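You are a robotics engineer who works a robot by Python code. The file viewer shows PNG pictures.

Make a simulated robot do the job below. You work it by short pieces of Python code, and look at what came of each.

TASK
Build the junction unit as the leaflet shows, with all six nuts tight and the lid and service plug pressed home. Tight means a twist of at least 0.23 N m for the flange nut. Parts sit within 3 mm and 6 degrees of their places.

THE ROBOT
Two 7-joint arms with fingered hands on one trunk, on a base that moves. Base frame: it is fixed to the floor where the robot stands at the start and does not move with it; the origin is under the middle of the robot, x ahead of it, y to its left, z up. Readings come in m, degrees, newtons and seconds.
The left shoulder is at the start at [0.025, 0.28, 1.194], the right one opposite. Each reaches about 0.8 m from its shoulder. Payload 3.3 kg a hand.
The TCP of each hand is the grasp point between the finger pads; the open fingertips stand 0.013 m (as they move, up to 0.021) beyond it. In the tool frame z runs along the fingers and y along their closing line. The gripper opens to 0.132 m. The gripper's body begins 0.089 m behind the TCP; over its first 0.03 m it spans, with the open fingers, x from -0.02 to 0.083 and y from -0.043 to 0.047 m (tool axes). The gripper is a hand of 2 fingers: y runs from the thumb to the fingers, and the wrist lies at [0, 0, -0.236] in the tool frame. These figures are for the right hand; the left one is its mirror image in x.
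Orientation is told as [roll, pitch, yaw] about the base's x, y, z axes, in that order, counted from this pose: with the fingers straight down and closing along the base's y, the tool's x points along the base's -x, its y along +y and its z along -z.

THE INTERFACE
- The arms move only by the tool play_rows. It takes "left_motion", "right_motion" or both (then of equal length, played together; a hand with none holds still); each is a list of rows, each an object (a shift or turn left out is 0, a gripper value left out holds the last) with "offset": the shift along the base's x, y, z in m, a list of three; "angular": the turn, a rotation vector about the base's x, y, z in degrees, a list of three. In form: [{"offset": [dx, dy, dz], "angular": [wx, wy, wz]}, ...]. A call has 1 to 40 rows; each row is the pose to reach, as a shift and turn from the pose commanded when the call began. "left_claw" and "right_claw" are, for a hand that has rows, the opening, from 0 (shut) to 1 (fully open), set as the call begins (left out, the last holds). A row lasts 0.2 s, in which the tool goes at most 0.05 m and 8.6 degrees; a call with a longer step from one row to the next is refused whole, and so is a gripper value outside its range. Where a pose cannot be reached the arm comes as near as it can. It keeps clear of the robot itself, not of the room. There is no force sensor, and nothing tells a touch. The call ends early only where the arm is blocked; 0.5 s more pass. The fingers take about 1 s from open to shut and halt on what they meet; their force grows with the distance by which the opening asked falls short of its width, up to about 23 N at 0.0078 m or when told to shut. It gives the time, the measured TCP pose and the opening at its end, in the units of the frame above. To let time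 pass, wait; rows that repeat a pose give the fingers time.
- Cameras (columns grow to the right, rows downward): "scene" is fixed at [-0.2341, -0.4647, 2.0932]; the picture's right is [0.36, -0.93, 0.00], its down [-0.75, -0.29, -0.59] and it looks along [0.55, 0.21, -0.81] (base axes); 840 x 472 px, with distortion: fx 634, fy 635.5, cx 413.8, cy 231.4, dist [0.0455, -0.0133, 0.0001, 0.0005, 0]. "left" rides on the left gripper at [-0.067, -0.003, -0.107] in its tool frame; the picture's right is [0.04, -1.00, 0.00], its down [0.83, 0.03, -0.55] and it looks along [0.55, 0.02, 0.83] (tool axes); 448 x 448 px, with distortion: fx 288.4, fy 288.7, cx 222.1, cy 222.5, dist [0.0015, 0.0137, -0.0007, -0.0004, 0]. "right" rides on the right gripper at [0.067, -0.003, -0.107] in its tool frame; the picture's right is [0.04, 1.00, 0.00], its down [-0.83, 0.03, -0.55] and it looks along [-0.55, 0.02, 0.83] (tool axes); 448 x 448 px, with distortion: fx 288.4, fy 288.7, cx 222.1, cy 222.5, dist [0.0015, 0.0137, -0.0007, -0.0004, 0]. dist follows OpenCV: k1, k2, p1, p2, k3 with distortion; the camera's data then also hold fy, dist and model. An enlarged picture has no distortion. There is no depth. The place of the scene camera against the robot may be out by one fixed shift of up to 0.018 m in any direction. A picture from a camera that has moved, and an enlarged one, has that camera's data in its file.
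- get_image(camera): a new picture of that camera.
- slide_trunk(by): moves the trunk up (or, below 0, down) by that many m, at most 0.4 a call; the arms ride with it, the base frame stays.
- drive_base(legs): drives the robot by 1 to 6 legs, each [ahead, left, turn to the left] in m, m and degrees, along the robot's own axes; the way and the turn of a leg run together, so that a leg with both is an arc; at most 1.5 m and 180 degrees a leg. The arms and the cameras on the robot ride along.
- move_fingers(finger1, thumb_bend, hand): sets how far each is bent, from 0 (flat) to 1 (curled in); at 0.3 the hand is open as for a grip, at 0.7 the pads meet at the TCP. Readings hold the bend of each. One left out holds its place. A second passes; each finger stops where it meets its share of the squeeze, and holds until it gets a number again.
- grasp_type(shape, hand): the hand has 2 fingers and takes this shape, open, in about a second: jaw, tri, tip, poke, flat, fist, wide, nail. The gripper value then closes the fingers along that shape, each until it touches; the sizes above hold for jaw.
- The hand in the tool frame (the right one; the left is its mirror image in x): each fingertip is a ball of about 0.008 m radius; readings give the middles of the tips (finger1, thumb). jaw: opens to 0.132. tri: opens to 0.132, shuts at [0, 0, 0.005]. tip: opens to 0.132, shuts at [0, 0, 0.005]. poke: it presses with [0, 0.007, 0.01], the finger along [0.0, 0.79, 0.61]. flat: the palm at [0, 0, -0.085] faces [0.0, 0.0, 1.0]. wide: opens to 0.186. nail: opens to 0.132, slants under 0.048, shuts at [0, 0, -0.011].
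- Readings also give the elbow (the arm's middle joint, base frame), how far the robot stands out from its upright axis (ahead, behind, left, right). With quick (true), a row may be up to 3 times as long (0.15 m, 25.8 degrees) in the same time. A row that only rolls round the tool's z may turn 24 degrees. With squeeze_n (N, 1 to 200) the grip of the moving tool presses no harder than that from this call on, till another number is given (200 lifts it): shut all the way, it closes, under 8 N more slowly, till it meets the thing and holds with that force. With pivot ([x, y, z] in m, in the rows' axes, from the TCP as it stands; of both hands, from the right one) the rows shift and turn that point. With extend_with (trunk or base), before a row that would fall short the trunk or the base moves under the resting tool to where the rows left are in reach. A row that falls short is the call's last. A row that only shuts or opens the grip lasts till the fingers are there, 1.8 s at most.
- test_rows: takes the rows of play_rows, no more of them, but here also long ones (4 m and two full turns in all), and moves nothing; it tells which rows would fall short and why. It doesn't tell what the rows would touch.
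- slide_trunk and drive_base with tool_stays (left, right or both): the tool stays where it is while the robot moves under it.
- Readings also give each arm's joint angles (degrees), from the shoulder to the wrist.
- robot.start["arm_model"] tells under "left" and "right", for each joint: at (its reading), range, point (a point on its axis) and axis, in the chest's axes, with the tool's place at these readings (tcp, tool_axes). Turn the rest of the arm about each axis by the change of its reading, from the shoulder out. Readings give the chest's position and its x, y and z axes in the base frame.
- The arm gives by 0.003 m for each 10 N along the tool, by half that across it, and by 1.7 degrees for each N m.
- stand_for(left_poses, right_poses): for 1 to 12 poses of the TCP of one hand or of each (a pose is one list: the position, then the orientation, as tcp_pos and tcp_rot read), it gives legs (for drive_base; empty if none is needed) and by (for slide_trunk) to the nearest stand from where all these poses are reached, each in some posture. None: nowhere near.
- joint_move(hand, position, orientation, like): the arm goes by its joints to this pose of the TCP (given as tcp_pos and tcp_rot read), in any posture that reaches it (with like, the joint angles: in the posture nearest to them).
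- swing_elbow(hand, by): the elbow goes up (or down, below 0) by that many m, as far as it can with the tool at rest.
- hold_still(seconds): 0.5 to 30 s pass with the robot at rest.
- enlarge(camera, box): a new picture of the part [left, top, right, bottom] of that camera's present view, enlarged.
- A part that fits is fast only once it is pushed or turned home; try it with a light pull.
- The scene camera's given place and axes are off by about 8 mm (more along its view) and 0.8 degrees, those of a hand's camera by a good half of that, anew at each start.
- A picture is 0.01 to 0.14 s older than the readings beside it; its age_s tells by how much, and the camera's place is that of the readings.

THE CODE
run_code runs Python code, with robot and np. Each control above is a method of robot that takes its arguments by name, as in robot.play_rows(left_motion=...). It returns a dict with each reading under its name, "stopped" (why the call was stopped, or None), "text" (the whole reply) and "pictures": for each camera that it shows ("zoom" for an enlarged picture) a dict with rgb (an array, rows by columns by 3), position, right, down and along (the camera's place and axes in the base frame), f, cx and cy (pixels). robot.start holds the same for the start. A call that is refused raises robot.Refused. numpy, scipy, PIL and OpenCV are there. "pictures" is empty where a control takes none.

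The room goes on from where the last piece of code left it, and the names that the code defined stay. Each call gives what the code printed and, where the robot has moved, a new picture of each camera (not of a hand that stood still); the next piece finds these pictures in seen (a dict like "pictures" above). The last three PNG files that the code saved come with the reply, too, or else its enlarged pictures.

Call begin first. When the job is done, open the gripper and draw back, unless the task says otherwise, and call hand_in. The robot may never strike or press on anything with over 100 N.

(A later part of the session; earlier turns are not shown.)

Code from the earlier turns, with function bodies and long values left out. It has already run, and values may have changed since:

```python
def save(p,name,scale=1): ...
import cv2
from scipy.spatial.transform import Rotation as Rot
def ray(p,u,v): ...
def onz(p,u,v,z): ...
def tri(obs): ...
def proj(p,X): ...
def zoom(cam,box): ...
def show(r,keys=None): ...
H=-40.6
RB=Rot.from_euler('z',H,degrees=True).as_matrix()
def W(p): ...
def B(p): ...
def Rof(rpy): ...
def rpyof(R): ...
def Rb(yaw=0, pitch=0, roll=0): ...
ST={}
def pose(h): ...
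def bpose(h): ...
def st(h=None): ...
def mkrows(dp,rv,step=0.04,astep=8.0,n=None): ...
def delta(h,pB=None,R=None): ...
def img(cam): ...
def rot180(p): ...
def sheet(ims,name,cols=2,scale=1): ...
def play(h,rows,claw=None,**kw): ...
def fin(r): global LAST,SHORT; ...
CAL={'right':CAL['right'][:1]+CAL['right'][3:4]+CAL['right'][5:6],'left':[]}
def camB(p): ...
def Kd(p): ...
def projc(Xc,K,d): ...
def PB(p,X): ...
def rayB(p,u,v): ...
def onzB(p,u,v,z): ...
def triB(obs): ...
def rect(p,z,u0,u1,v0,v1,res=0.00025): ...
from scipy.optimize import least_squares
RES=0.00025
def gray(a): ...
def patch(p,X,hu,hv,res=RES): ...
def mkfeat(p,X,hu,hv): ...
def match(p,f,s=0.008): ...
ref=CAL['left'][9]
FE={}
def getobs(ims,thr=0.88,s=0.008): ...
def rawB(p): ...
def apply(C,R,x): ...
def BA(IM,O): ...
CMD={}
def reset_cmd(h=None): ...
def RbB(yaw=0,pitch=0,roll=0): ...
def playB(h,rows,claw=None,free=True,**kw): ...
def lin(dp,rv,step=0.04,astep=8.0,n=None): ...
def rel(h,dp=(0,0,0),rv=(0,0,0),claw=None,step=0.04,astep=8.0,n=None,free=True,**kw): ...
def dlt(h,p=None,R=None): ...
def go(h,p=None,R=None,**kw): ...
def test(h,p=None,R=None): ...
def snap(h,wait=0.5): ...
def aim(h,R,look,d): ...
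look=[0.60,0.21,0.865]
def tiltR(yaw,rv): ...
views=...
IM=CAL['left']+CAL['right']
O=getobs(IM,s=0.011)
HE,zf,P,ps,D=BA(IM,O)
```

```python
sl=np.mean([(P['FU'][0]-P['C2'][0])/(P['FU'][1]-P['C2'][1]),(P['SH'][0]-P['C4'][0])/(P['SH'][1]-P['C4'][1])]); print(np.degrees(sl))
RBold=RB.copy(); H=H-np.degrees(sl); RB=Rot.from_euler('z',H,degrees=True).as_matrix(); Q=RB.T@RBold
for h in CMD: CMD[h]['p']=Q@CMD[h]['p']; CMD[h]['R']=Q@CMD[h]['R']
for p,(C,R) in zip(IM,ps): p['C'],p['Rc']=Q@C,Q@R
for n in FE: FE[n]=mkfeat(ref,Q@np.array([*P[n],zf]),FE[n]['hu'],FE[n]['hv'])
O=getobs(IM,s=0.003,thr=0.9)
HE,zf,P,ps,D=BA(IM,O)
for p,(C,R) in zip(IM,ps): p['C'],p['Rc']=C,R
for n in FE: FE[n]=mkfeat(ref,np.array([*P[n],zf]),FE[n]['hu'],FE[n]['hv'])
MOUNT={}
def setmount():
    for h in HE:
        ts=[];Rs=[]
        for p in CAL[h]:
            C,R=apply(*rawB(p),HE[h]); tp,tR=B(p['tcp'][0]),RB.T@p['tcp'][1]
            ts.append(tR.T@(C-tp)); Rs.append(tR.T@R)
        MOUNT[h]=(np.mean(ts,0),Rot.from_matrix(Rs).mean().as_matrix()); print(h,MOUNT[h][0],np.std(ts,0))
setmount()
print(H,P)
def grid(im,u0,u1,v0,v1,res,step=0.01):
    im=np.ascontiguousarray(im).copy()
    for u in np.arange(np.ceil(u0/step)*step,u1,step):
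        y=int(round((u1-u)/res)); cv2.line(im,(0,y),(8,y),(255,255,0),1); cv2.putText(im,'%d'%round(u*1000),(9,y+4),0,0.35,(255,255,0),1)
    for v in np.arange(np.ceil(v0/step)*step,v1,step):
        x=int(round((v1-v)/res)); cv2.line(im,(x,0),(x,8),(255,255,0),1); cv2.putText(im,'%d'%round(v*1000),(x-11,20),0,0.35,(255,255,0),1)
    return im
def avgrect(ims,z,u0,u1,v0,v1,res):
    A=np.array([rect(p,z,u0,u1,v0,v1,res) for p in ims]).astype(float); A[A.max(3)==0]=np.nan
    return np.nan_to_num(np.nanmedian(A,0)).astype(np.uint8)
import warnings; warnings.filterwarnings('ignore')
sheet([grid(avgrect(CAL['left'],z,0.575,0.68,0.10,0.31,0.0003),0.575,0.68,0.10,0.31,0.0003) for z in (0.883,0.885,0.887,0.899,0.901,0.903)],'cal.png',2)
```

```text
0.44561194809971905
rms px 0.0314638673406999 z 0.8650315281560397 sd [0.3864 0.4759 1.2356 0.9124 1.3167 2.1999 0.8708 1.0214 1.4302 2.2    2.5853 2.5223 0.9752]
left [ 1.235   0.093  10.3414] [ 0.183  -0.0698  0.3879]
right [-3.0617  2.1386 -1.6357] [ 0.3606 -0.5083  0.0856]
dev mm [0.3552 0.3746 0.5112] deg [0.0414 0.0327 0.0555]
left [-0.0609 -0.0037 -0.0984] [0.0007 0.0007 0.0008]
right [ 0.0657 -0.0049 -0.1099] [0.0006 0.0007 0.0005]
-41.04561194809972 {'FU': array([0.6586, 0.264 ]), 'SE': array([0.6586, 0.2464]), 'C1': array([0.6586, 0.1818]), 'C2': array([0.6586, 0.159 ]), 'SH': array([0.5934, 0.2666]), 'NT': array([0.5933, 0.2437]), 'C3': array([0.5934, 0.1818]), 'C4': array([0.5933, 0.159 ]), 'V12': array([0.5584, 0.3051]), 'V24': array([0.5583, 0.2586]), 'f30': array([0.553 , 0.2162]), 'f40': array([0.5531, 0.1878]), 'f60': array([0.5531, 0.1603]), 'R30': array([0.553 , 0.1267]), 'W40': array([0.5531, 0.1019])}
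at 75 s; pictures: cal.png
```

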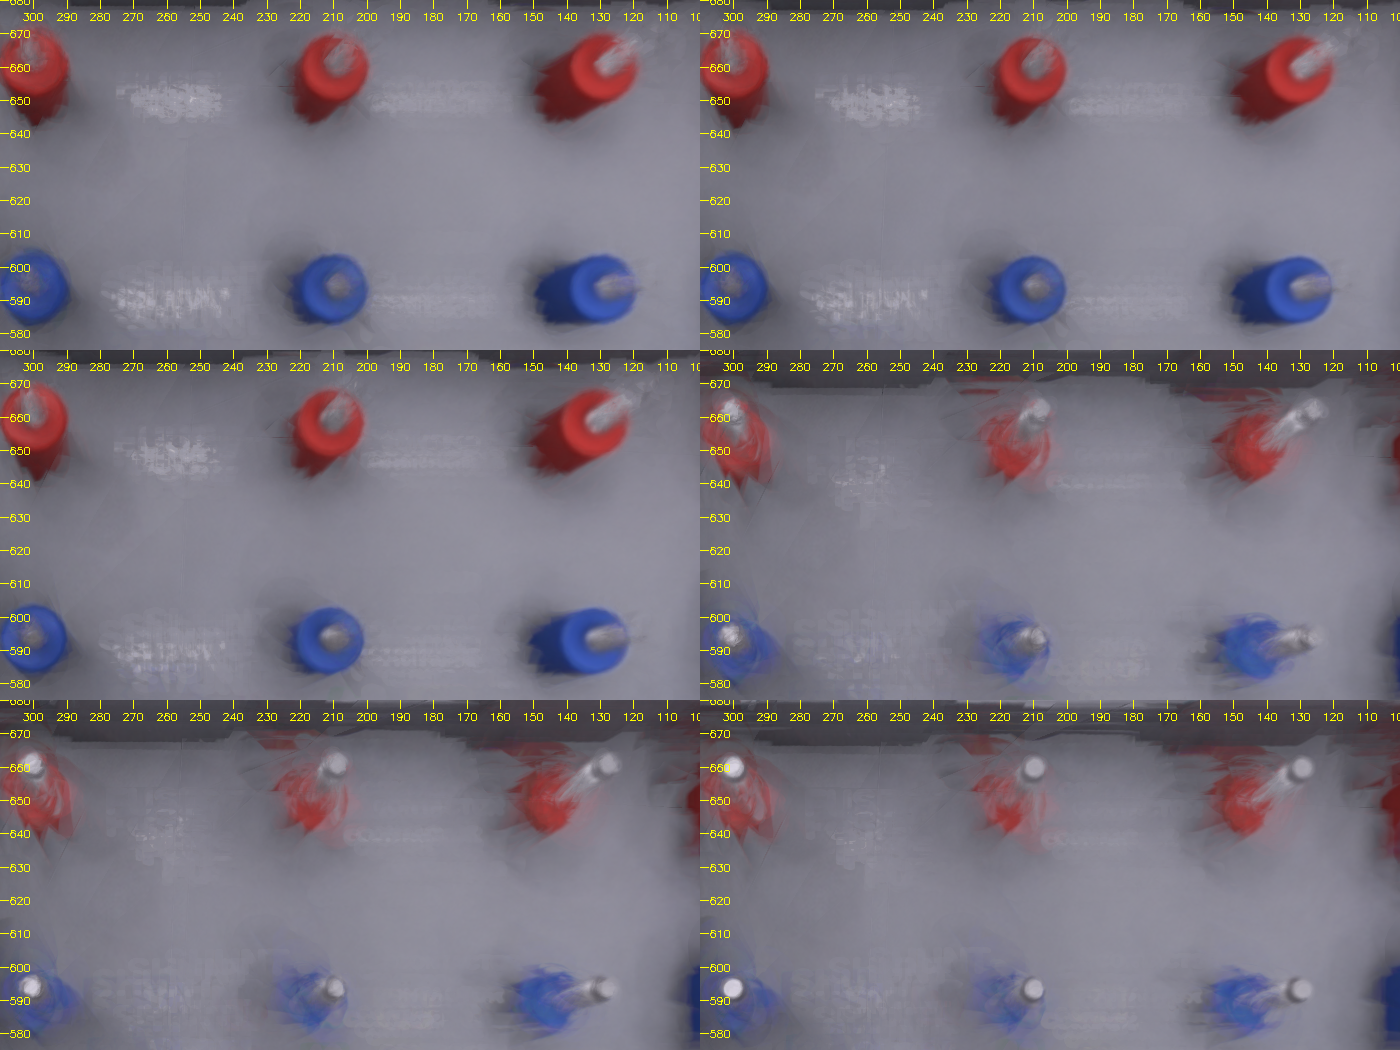

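```python
def cross(im,c=None,col=(0,255,0),r=None):
    im=np.ascontiguousarray(im).copy(); h_,w_=im.shape[:2]; x,y=(w_/2,h_/2) if c is None else c
    x,y=int(round(x)),int(round(y))
    for a,b in(((x-12,y),(x-3,y)),((x+3,y),(x+12,y)),((x,y-12),(x,y-3)),((x,y+3),(x,y+12))): cv2.line(im,a,b,col,1)
    if r: cv2.circle(im,(x,y),int(round(r)),col,1)
    return im
ST_=[(u,v) for u in(0.6586,0.5934) for v in(0.3003,0.210,0.1298)]
t=[]
for z,r in((0.9035,.0035),(0.9045,.0035),(0.9055,.0035),(0.885,.0103),(0.886,.0103)):
    for u,v in ST_: t.append(cross(avgrect(CAL['left'],z,u-.012,u+.012,v-.012,v+.012,0.0001),r=r/0.0001))
sheet(t,'cal.png',6)
a=(0.505,0.565,0.02,0.335,0.0002)
sheet([grid(avgrect(CAL['left'],z,*a),*a) for z in (0.873,0.875,0.877,0.879)],'cal2.png',1)
```

```text
at 75 s; pictures: cal.png, cal2.png
```

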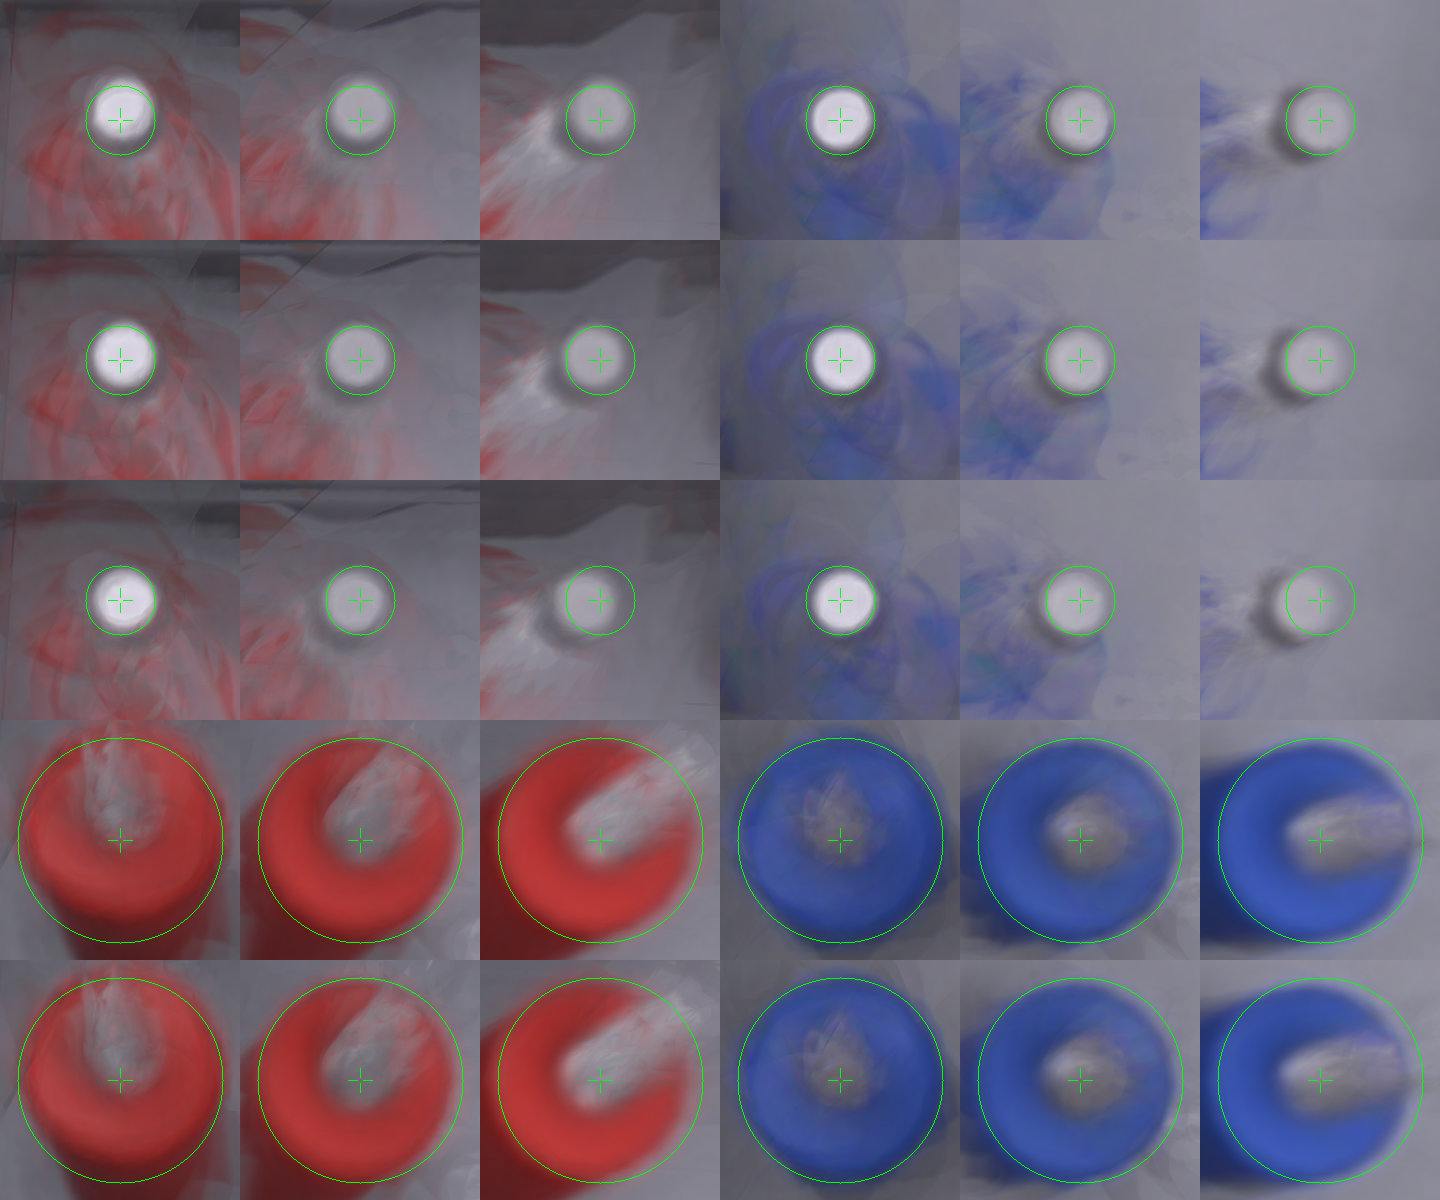

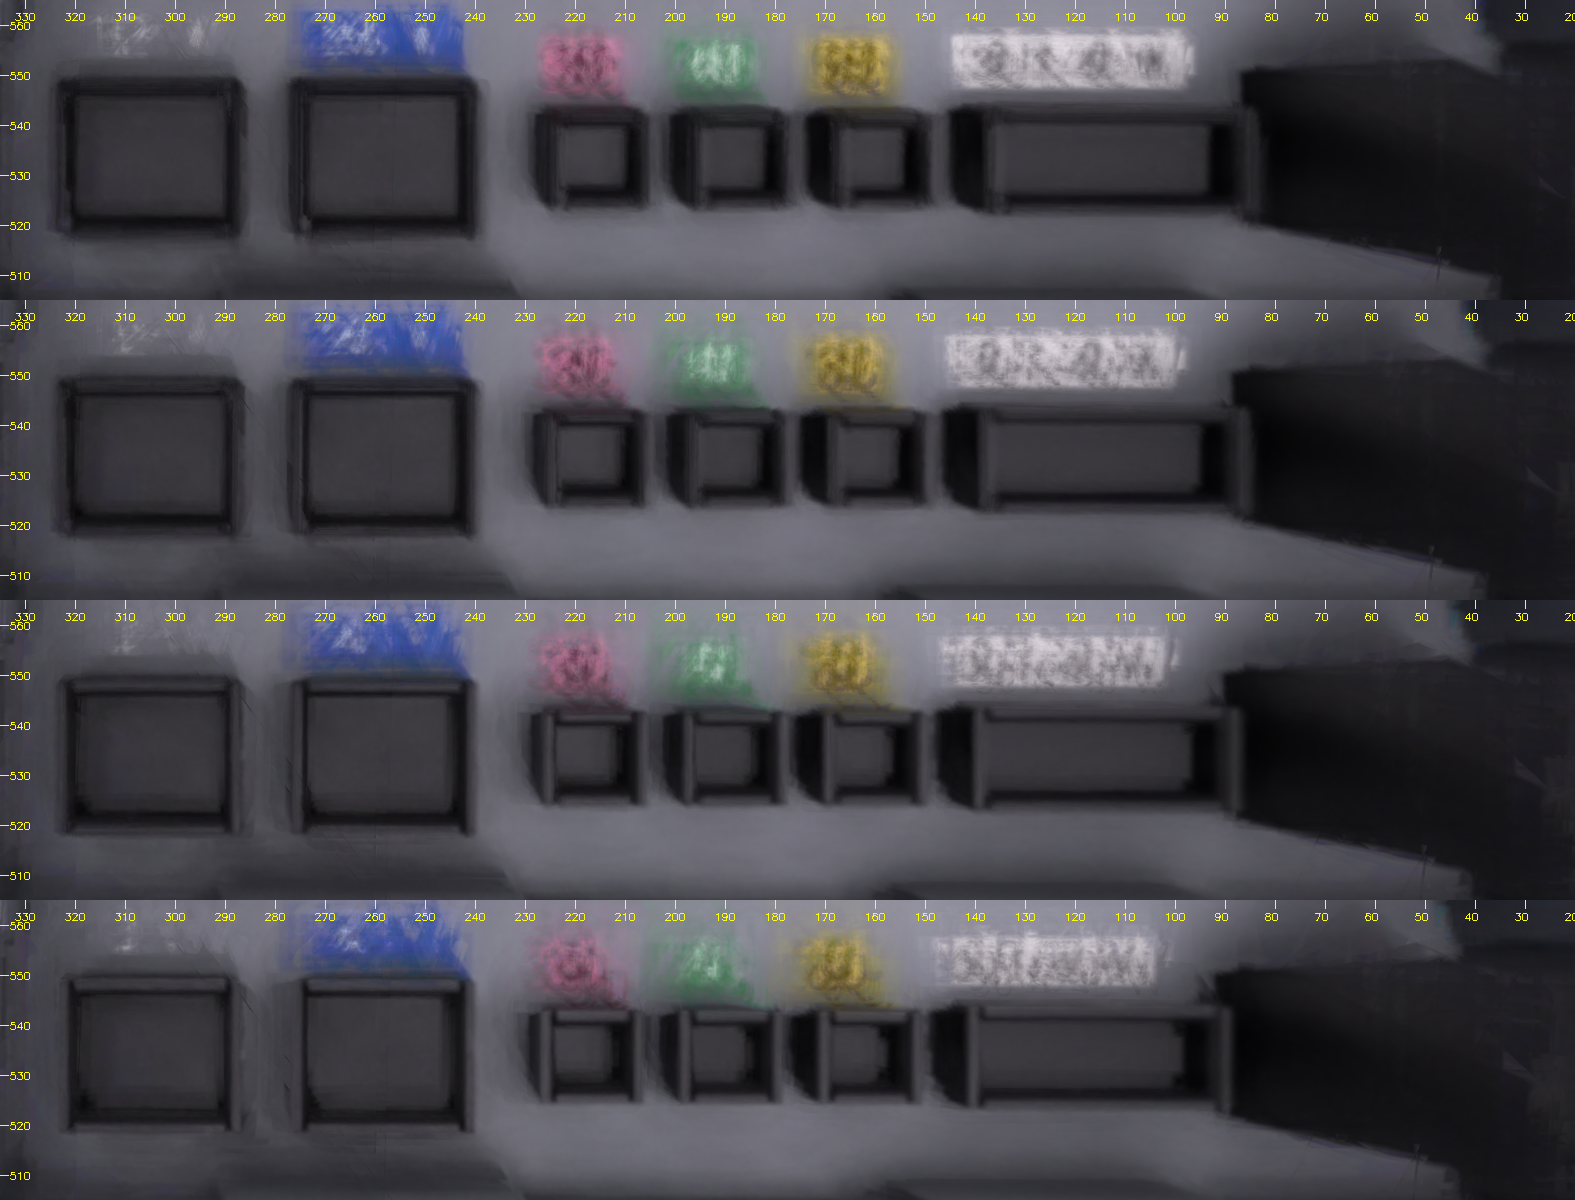

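```python
STUD={(c,i):np.array([u,v]) for c,u in(('r',0.6587),('b',0.5934)) for i,v in enumerate((0.3001,0.2100,0.1299))}
def setpose(p,h):
    p['h']=h; p['C'],p['Rc']=apply(*rawB(p),HE[h]); return p
def tcp_of(p):
    t,Rm=MOUNT[p['h']]; R=p['Rc']@Rm.T; return p['C']-R@t,R
def loc(p,feats=None,thr=0.88,s=0.003,verbose=True,sp=0.0006,sr=0.07):
    feats=FE if feats is None else feats
    setpose(p,p['h']); C0,R0=p['C'],p['Rc']; K,d=Kd(p); used=[]
    for it in range(2):
        ob=[]
        for n,f in feats.items():
            c=(f['X']-p['C'])@p['Rc']
            if c[2]<0.03: continue
            q=PB(p,f['X'])
            if not(0<q[0]<p['rgb'].shape[1] and 0<q[1]<p['rgb'].shape[0]): continue
            m=match(p,f,s)
            if m and m[1]>thr: ob.append((n,f['X'],m[0]))
        if not ob: break
        X=np.array([o[1] for o in ob]);uv=np.array([o[2] for o in ob]); sc=K[0,0]/288.4
        tp=tcp_of(dict(h=p['h'],C=C0,Rc=R0))[0]
        def ps_(x):
            dR=Rot.from_rotvec(x[3:]).as_matrix(); return tp+x[:3]+dR@(C0-tp),dR@R0
        def f(x):
            C,R=ps_(x); return np.r_[((projc((X-C)@R,K,d)-uv)/(0.12*sc)).ravel(),x[:3]/sp,x[3:]/np.radians(sr)]
        sol=least_squares(f,np.zeros(6),loss='soft_l1',x_scale=0.001)
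        p['C'],p['Rc']=ps_(sol.x); used=[o[0] for o in ob]; err=np.abs(sol.fun[:2*len(ob)]*0.12).max()
    p['used']=used
    if verbose:
        t,R=tcp_of(p); print('loc',len(used),('maxerr %.2f'%err if used else ''),'tcp',t,rpyof(R).round(2),'vs cmd mm',((t-CMD[p['h']]['p'])*1000).round(1))
    return p
def look_(h,wait=0.5,**kw): return loc(snap(h,wait),**kw)
LT=[]
for p,R in [([0.60,0.40,1.0],RbB(90)),([0.60,0.50,0.98],RbB(90)),([0.60,0.56,0.98],RbB(90)),([0.54,0.52,0.99],RbB(150)),([0.54,0.46,0.99],RbB(175)),([0.62,0.46,0.99],RbB(30)),([0.62,0.54,0.99],RbB(30))]:
    go('left',p,R); LT.append(look_('left'))
sheet(LT,'cal.png',4)
a=(0.49,0.73,0.36,0.62,0.0004)
sheet([grid(avgrect(LT,z,*a),*a) for z in (0.857,0.859)],'cal2.png',2)
```

```text
loc 8 maxerr 0.11 tcp [0.5992 0.3982 0.9997] [ 0.1  -0.11 90.02] vs cmd mm [-0.8 -1.6 -0.3]
loc 1 maxerr 0.03 tcp [0.5994 0.5017 0.9814] [ 0.07 -0.15 89.94] vs cmd mm [-0.4  1.5  1.4]
loc 0  tcp [0.5989 0.5619 0.9809] [ 0.11 -0.12 90.03] vs cmd mm [-1.1  1.8  0.8]
loc 1 maxerr 0.02 tcp [0.5401 0.5195 0.9899] [ -0.1    0.1  149.99] vs cmd mm [ 0.1 -0.5 -0.2]
loc 1 maxerr 0.01 tcp [0.5402 0.4578 0.9898] [ -0.    -0.25 174.77] vs cmd mm [ 0.2 -2.2 -0.2]
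loc 1 maxerr 0.00 tcp [0.6206 0.4583 0.9902] [ 0.12  0.36 30.07] vs cmd mm [ 0.6 -1.7  0.1]
loc 0  tcp [0.62   0.538  0.9887] [ 0.06  0.12 30.06] vs cmd mm [-0.  -2.  -1.1]
at 90 s; pictures: scene, left, cal.png, cal2.png
```

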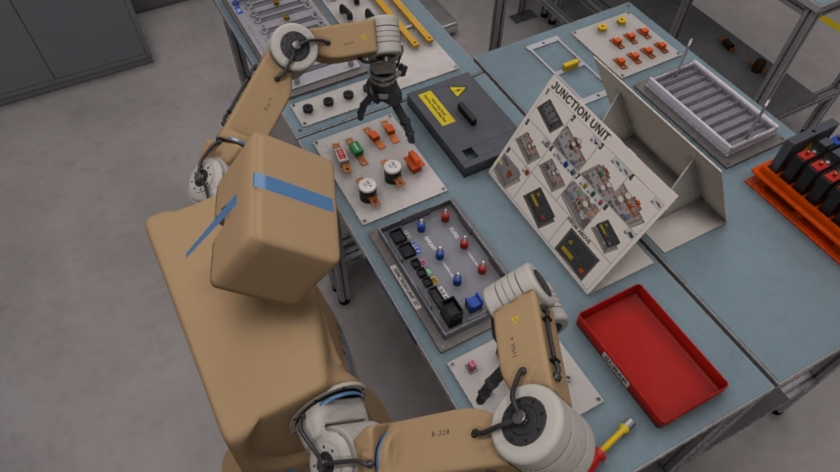

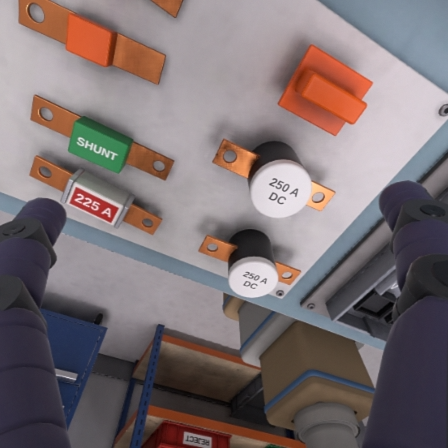

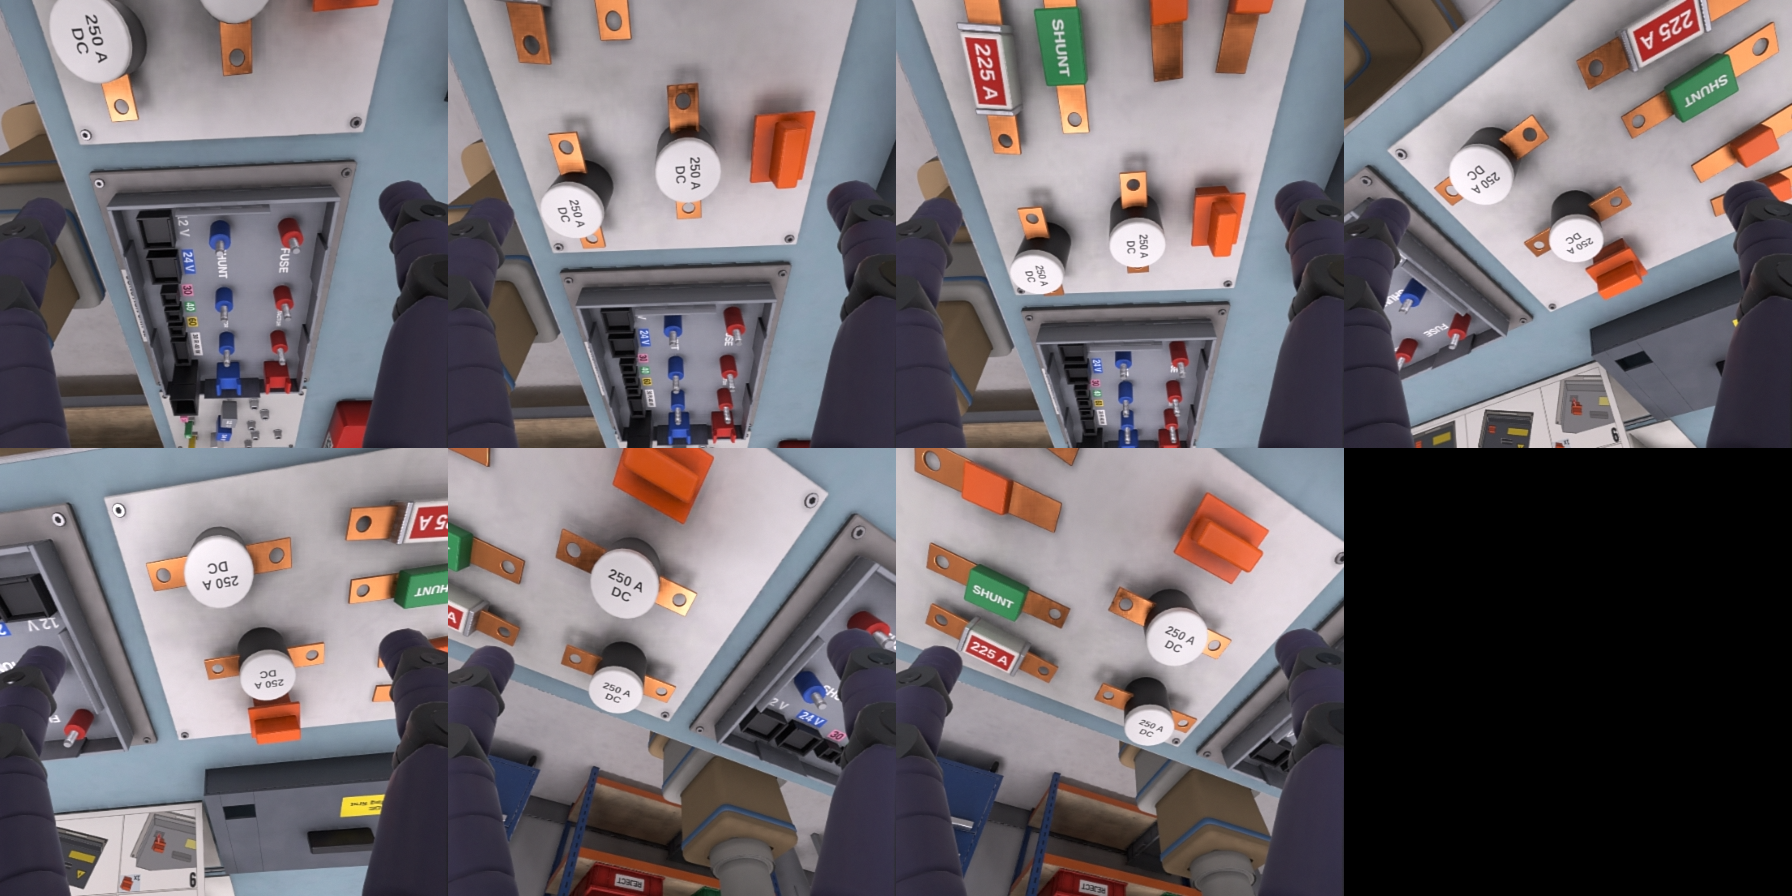

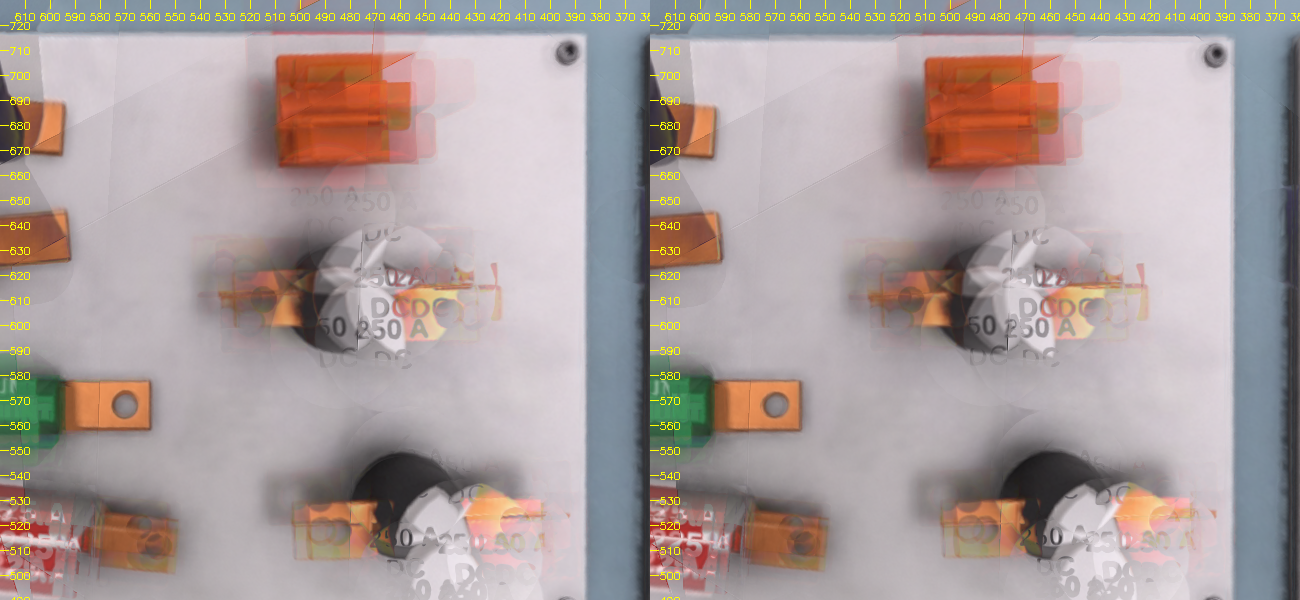

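```python
def trif(ims,ref,uv,z,hu,hv,s=0.012,thr=0.75,it=3,v=True):
    X=onzB(ref,*uv,z)
    for k in range(it):
        f=mkfeat(ref,X,hu,hv); ob=[(ref,*uv)]
        for p in ims:
            if p is ref: continue
            m=match(p,f,s if k==0 else 0.004)
            if m and m[1]>thr: ob.append((p,*m[0]))
        if len(ob)<2: print('no match'); return X
        Y,res=triB(ob)
        while max(res)>1.5 and len(ob)>2:
            ob.pop(1+int(np.argmax(res[1:]))); Y,res=triB(ob)
        X=onzB(ref,*uv,Y[2])
    if v: print(Y,res)
    return Y
trif(LT,LT[4],(219,122),0.90,0.012,0.012)
trif(LT,LT[5],(177,135),0.90,0.012,0.012)
trif(LT,LT[4],(163,128),0.88,0.013,0.011)
trif(LT,LT[4],(277,107),0.88,0.013,0.011)
trif(LT,LT[5],(126,102),0.88,0.013,0.011)
trif(LT,LT[5],(231,152),0.88,0.013,0.011)
trif(LT,LT[4],(118,62),0.856,0.007,0.007)
trif(LT,LT[5],(363,53),0.856,0.007,0.007)
a=(0.50,0.65,0.40,0.55,0.0003)
sheet([grid(avgrect(LT,z,*a),*a) for z in (0.879,0.881,0.883,0.899,0.901,0.903)],'cal2.png',3)
```

```text
[0.5248 0.4595 0.9059] [0.27, 0.45, 0.26, 0.73, 0.35, 0.16, 0.84]
[0.6137 0.4856 0.9057] [0.16, 0.47, 0.78, 0.12, 0.27, 0.95]
no match
no match
no match
no match
[0.4869 0.3937 0.859 ] [0.01, 0.13, 0.14]
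[0.7086 0.3929 0.8577] [0.51, 0.35, 0.53, 0.54, 0.18, 0.25]
at 90 s; pictures: cal2.png
```

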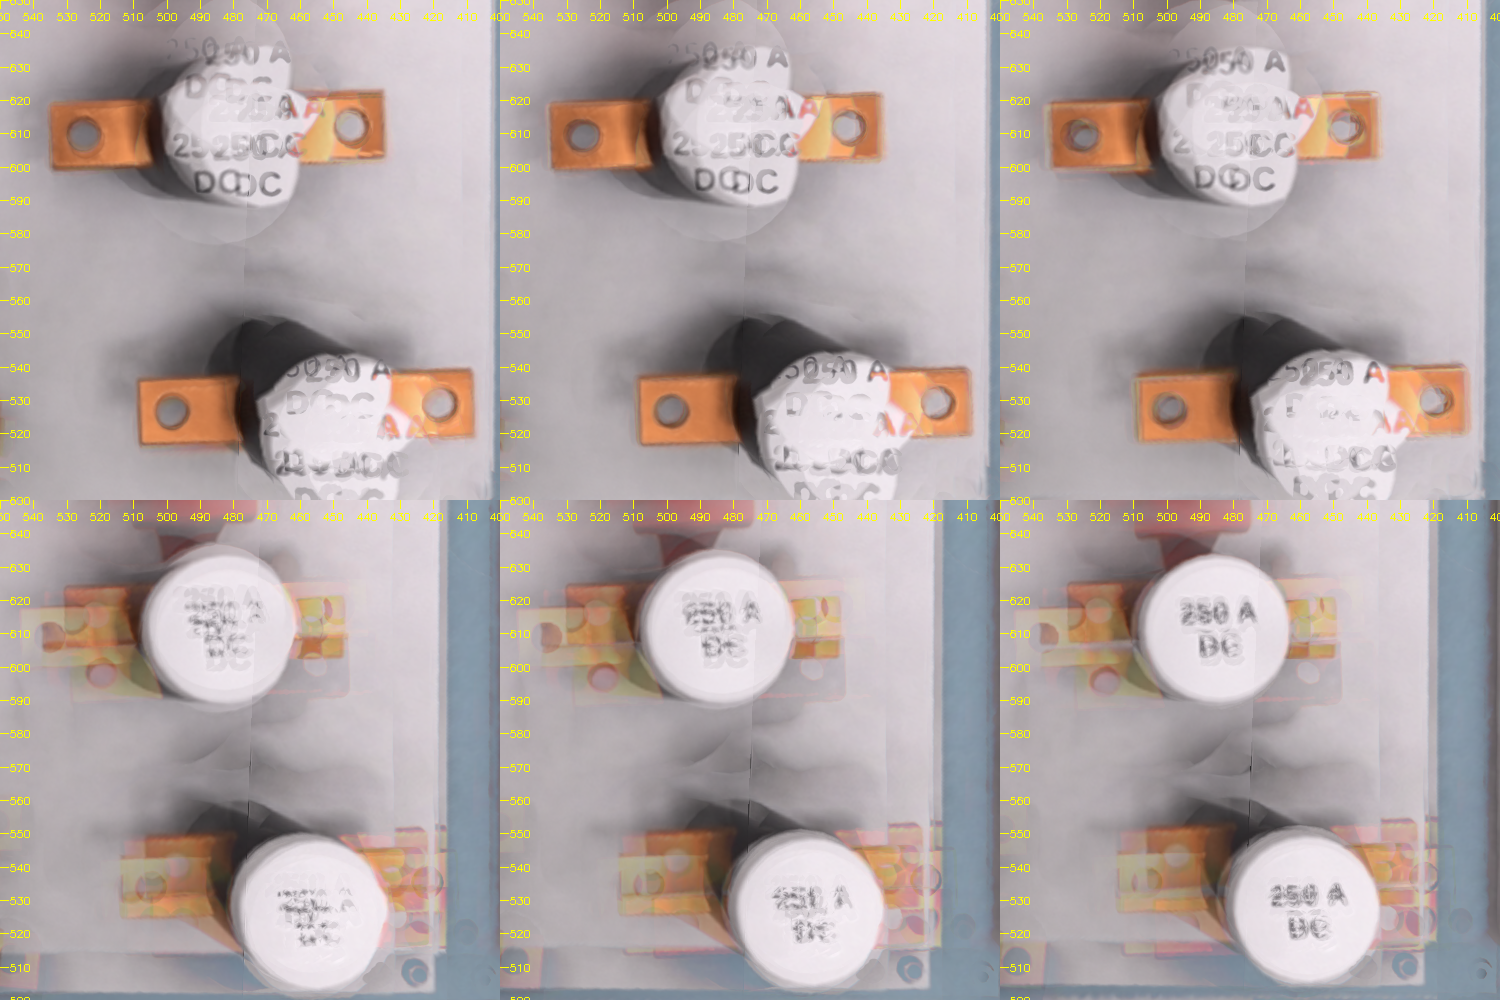

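```python
go('left',[0.58,0.22,1.0],RbB(90),claw=0.044/0.132)
Rr=tiltR(90,[45,0,0]); print(Rr[:,2],test('right',[0.57,-0.03,1.03],Rr))
go('right',[0.57,-0.03,1.03],Rr)
def zoomat(h,X,half,base=None):
    """enlarged picture around bench point X, half = half-size in px of the full picture; pose shared with base"""
    if base is None: base=setpose(img(h),h)
    q=PB(base,X); x=float(np.clip(q[0],half,448-half)); y=float(np.clip(q[1],half,448-half))
    z=zoom(h,[x-half,y-half,x+half,y+half]); z['h']=h; z['C'],z['Rc']=base['C'],base['Rc']; return z
def grip(h,w,**kw): return rel(h,claw=np.clip(w/0.132,0,1),**kw)
t=[]
for w in (0.044,0.02,0.0):
    grip('left',w); z=zoomat('right',[0.58,0.22,1.04],75); t.append(rot180(z)); print(ST['left_opening'],ST['left_fingertips'],ST['left_bend'])
fin(robot.grasp_type(shape='nail',hand='left'))
for w in (0.044,0.02,0.0):
    grip('left',w); z=zoomat('right',[0.58,0.22,1.04],75); t.append(rot180(z)); print(ST['left_opening'],ST['left_fingertips'],ST['left_bend'])
sheet(t,'cal.png',3)
```

```text
[ 0.      0.7071 -0.7071] every row is in reach
0.0437 [[-0.0001, 0.0302, 0.0059], [-0.0004, -0.0299, 0.0042]] [0.57, 0.57]
0.0178 [[-0.0006, 0.0163, 0.0051], [-0.0006, -0.0176, 0.0052]] [0.65, 0.64]
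0.0 [[-0.0004, 0.0066, 0.005], [0.0004, -0.005, 0.0037]] [0.71, 0.7]
0.0462 [[-0.0001, 0.0288, -0.011], [-0.0004, -0.0313, -0.0108]] [0.61, 0.42]
0.0172 [[0.0003, 0.0157, -0.0102], [-0.0004, -0.0181, -0.0111]] [0.71, 0.54]
0.0002 [[0.0005, 0.0056, -0.0113], [0.0003, -0.0062, -0.0124]] [0.76, 0.86]
at 104 s; pictures: scene, right, left, cal.png
```

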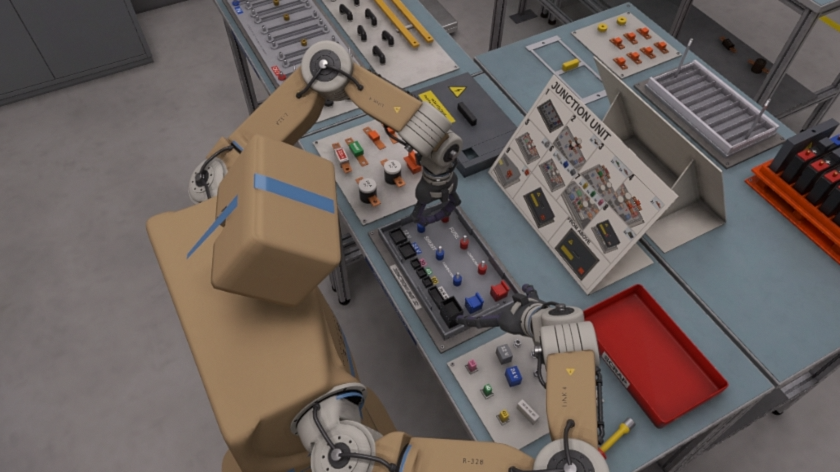

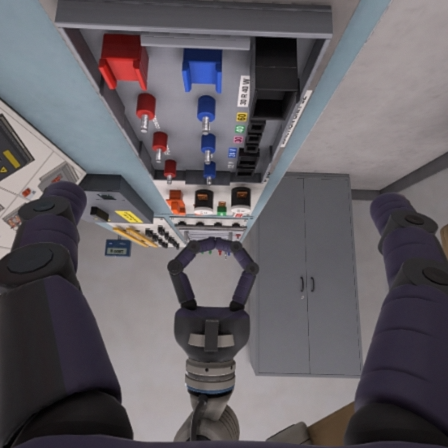

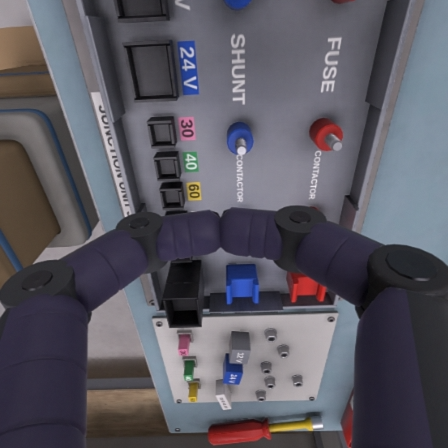

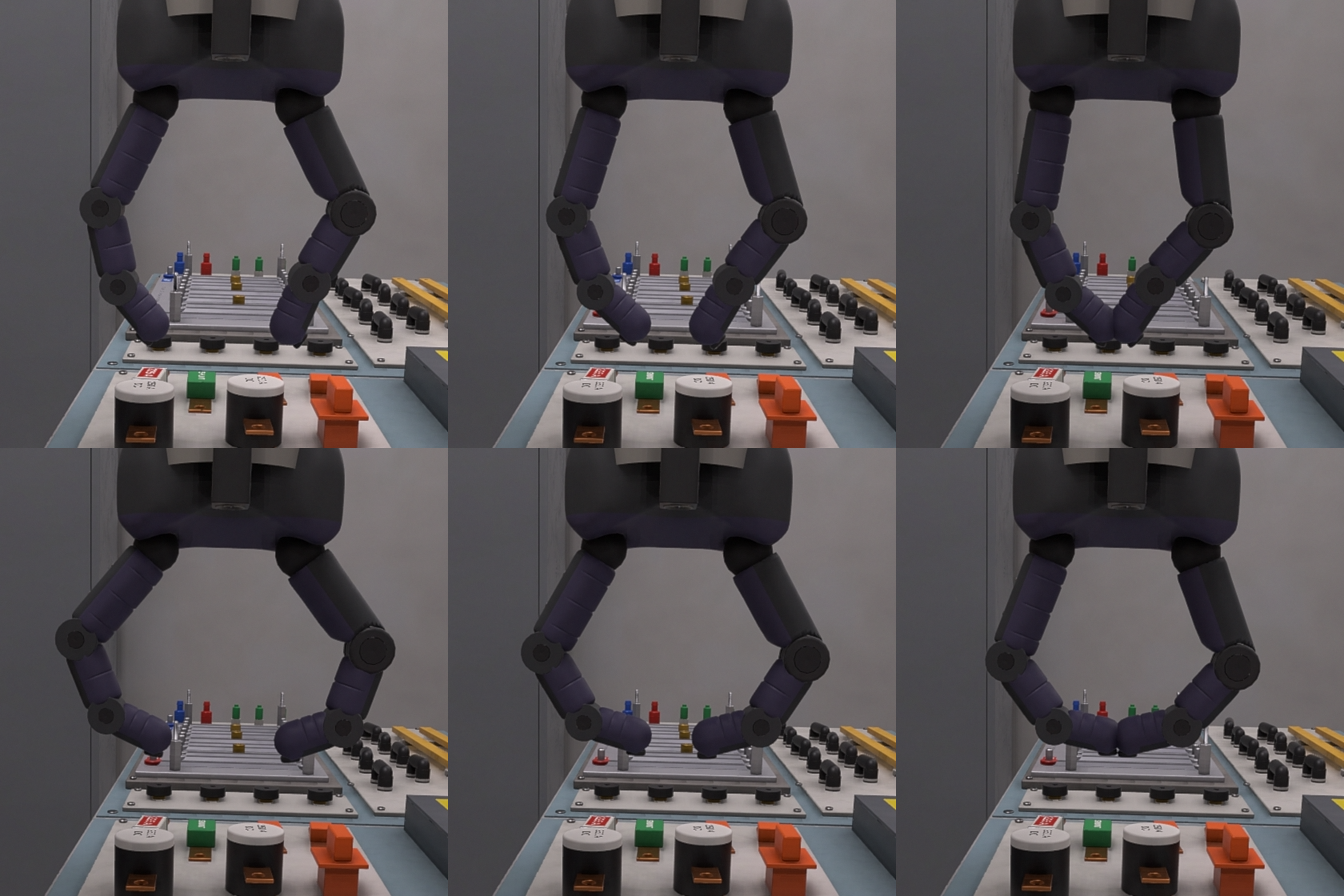

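```python
fin(robot.grasp_type(shape='jaw',hand='left'))
a=(0.485,0.715,0.005,0.355,0.0004)
sheet([grid(avgrect(IM,z,*a),*a) for z in (0.887,0.891,0.895,0.899)],'cal2.png',2)
```

```text
at 105 s; pictures: scene, left, cal2.png
```

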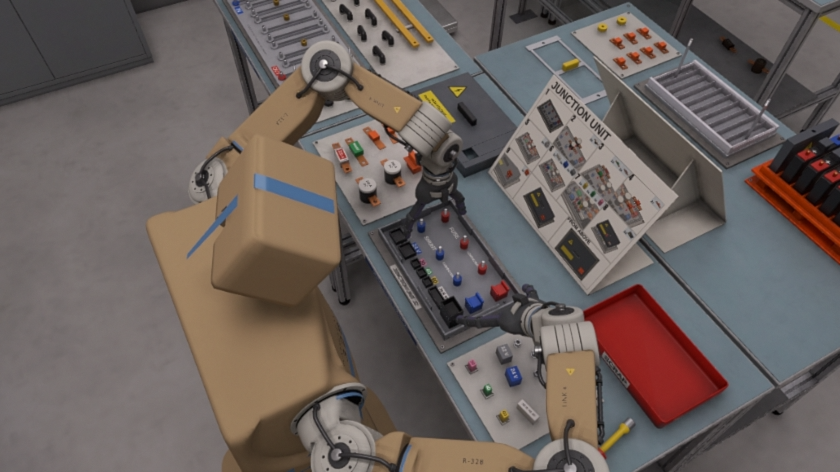

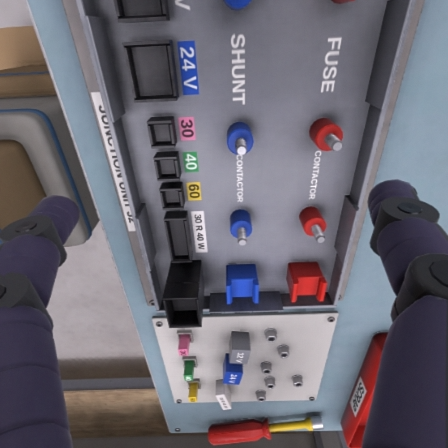

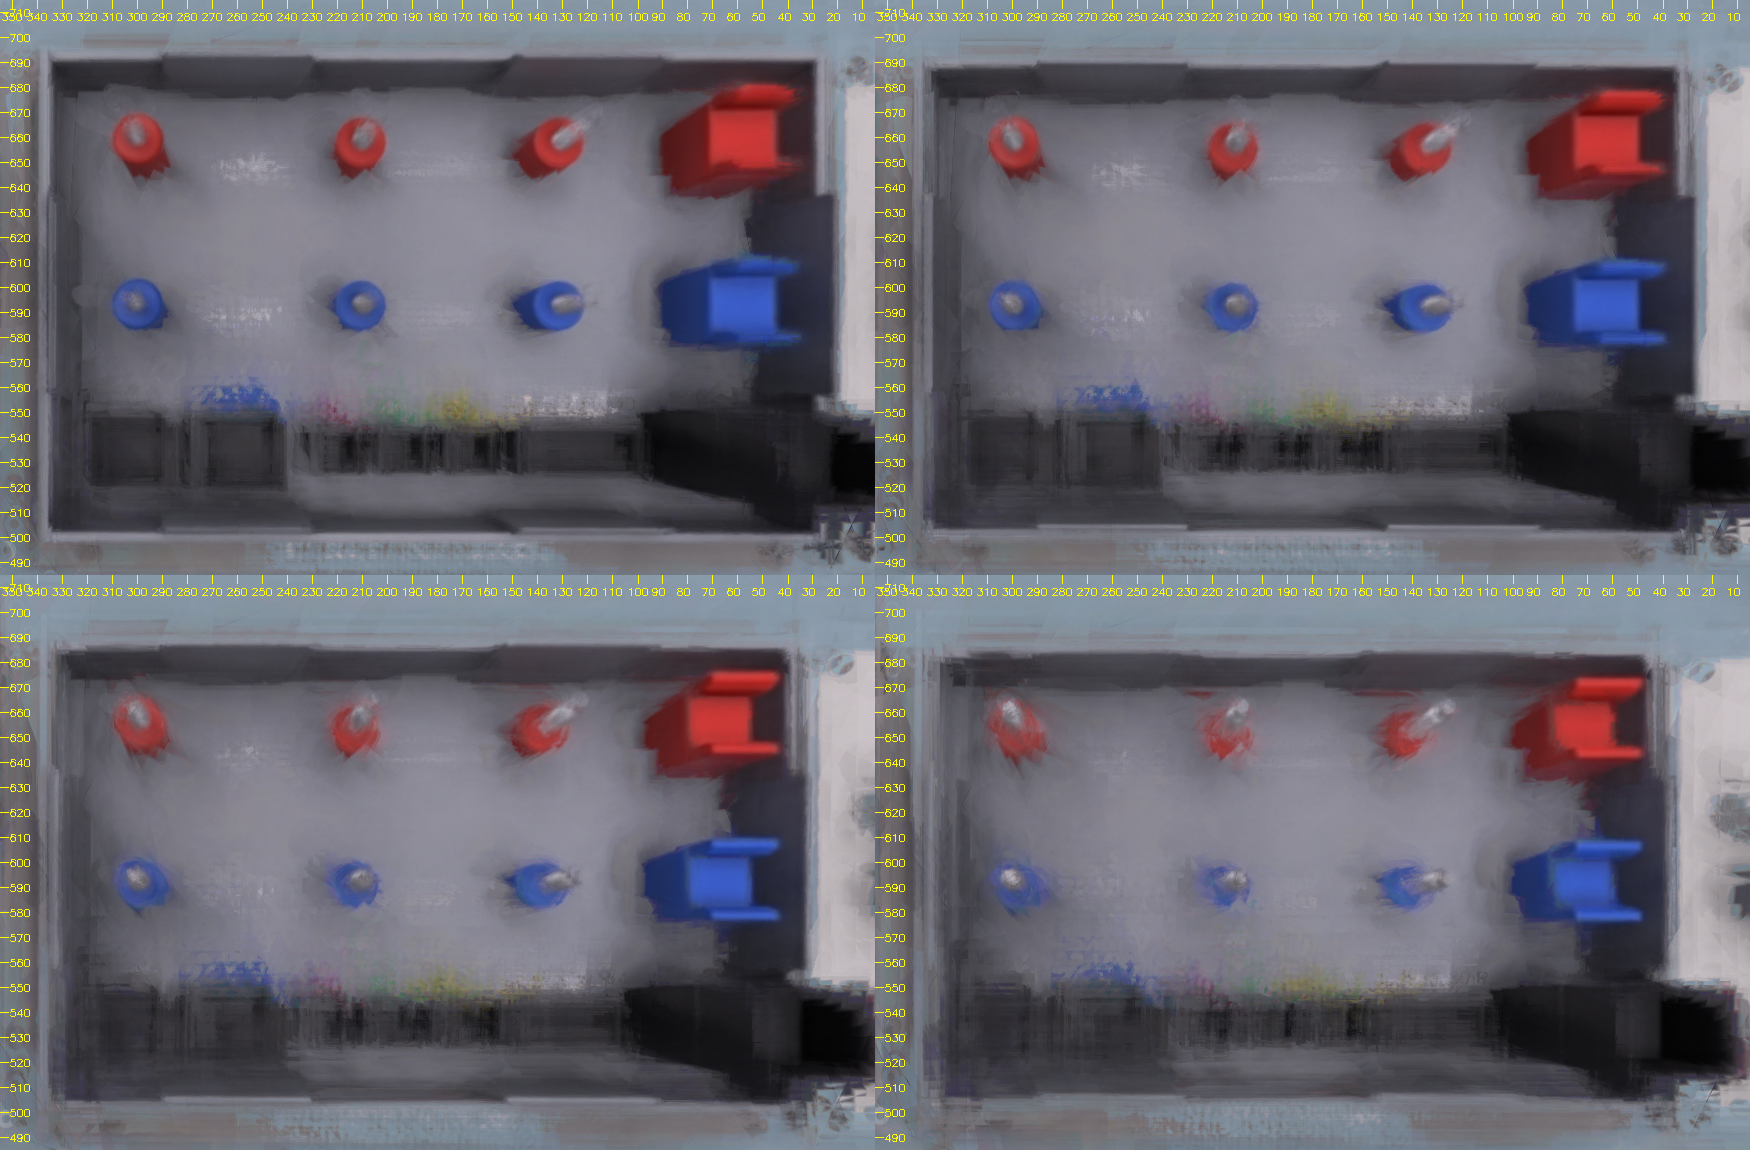

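```python
go('right',[0.52,-0.14,1.05],RbB(90))
def fix(h,p,R=None,q=None,step=0.02,**kw):
    """move from the estimated true pose (picture q, else the reading) to p,R"""
    if q is None: t,Rt=B(pose(h)[0]),RB.T@pose(h)[1]
    else: t,Rt=tcp_of(q)
    rv=np.zeros(3) if R is None else Rot.from_matrix(R@Rt.T).as_rotvec(degrees=True)
    return rel(h,np.asarray(p)-t,rv,step=step,**kw)
cA=np.array([0.5279,0.4586]); RA=RbB(91.65)
go('left',[*cA,0.96],RA,claw=0.062/0.132)
fix('left',[*cA,0.925],RA)
fix('left',[*cA,0.9017],RA,step=0.012)
q=look_('left'); print(ST['left_opening'])
z=zoomat('left',[*cA,0.89],130,q); save(z,'z.png',1.6)
```

```text
loc 2 maxerr 0.05 tcp [0.5285 0.458  0.9031] [-0.07 -0.02 91.44] vs cmd mm [ 0.2 -1.2  0.6]
0.0622
at 112 s; pictures: scene, right, left, z.png
```

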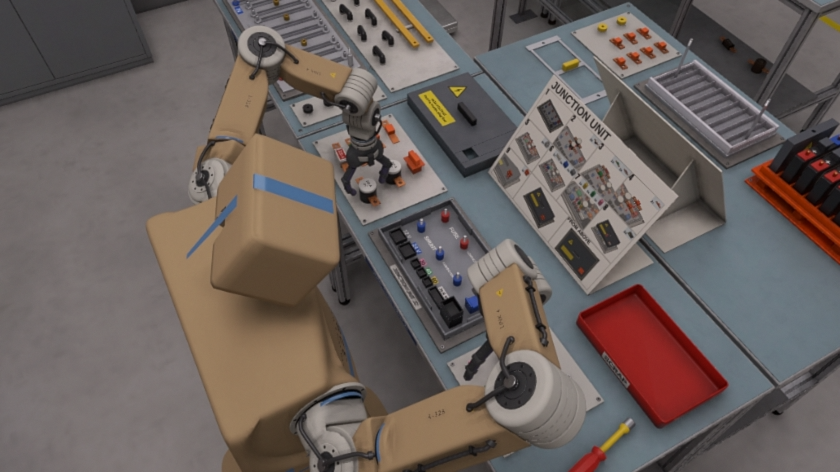

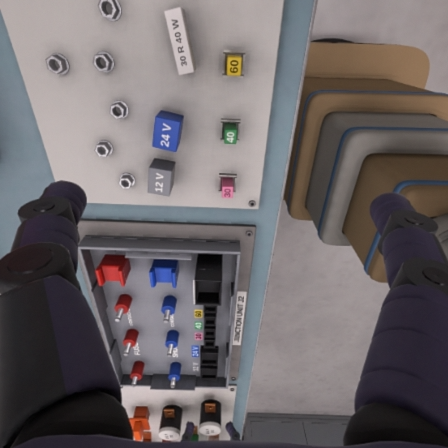

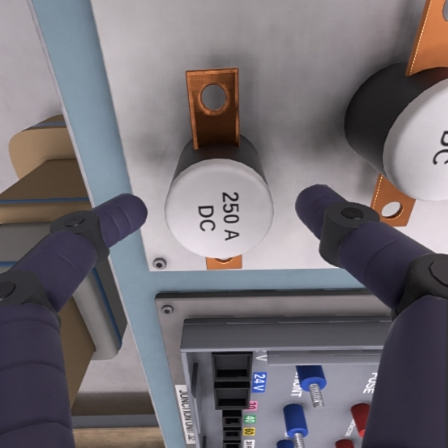

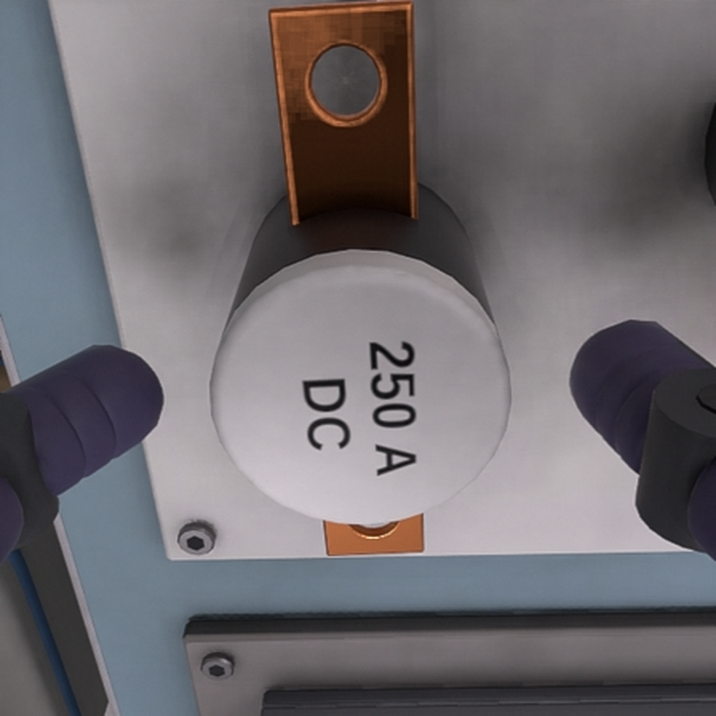

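```python
rel('left',[0,0,-0.0015])
grip('left',0,squeeze_n=20); print(ST['left_opening'],ST['left_fingertips'])
q0=look_('left')
rel('left',[0,0,0.02],step=0.008); rel('left',[0,0,0.04],step=0.02); print(ST['left_opening'],ST['left_fingertips'])
q1=look_('left')
sheet([q0,q1],'z.png',2,1.5)
```

```text
0.0384 [[0.0006, 0.0267, 0.0057], [-0.0007, -0.0268, 0.0037]]
loc 1 maxerr 0.02 tcp [0.5284 0.4594 0.9013] [-0.06 -0.04 91.38] vs cmd mm [0.2 0.2 0.2]
0.0384 [[0.0006, 0.0267, 0.0057], [-0.0007, -0.0268, 0.0037]]
loc 5 maxerr 0.12 tcp [0.5283 0.458  0.962 ] [-0.11  0.14 91.47] vs cmd mm [-0.  -1.3  0.9]
at 117 s; pictures: scene, left, z.png
```

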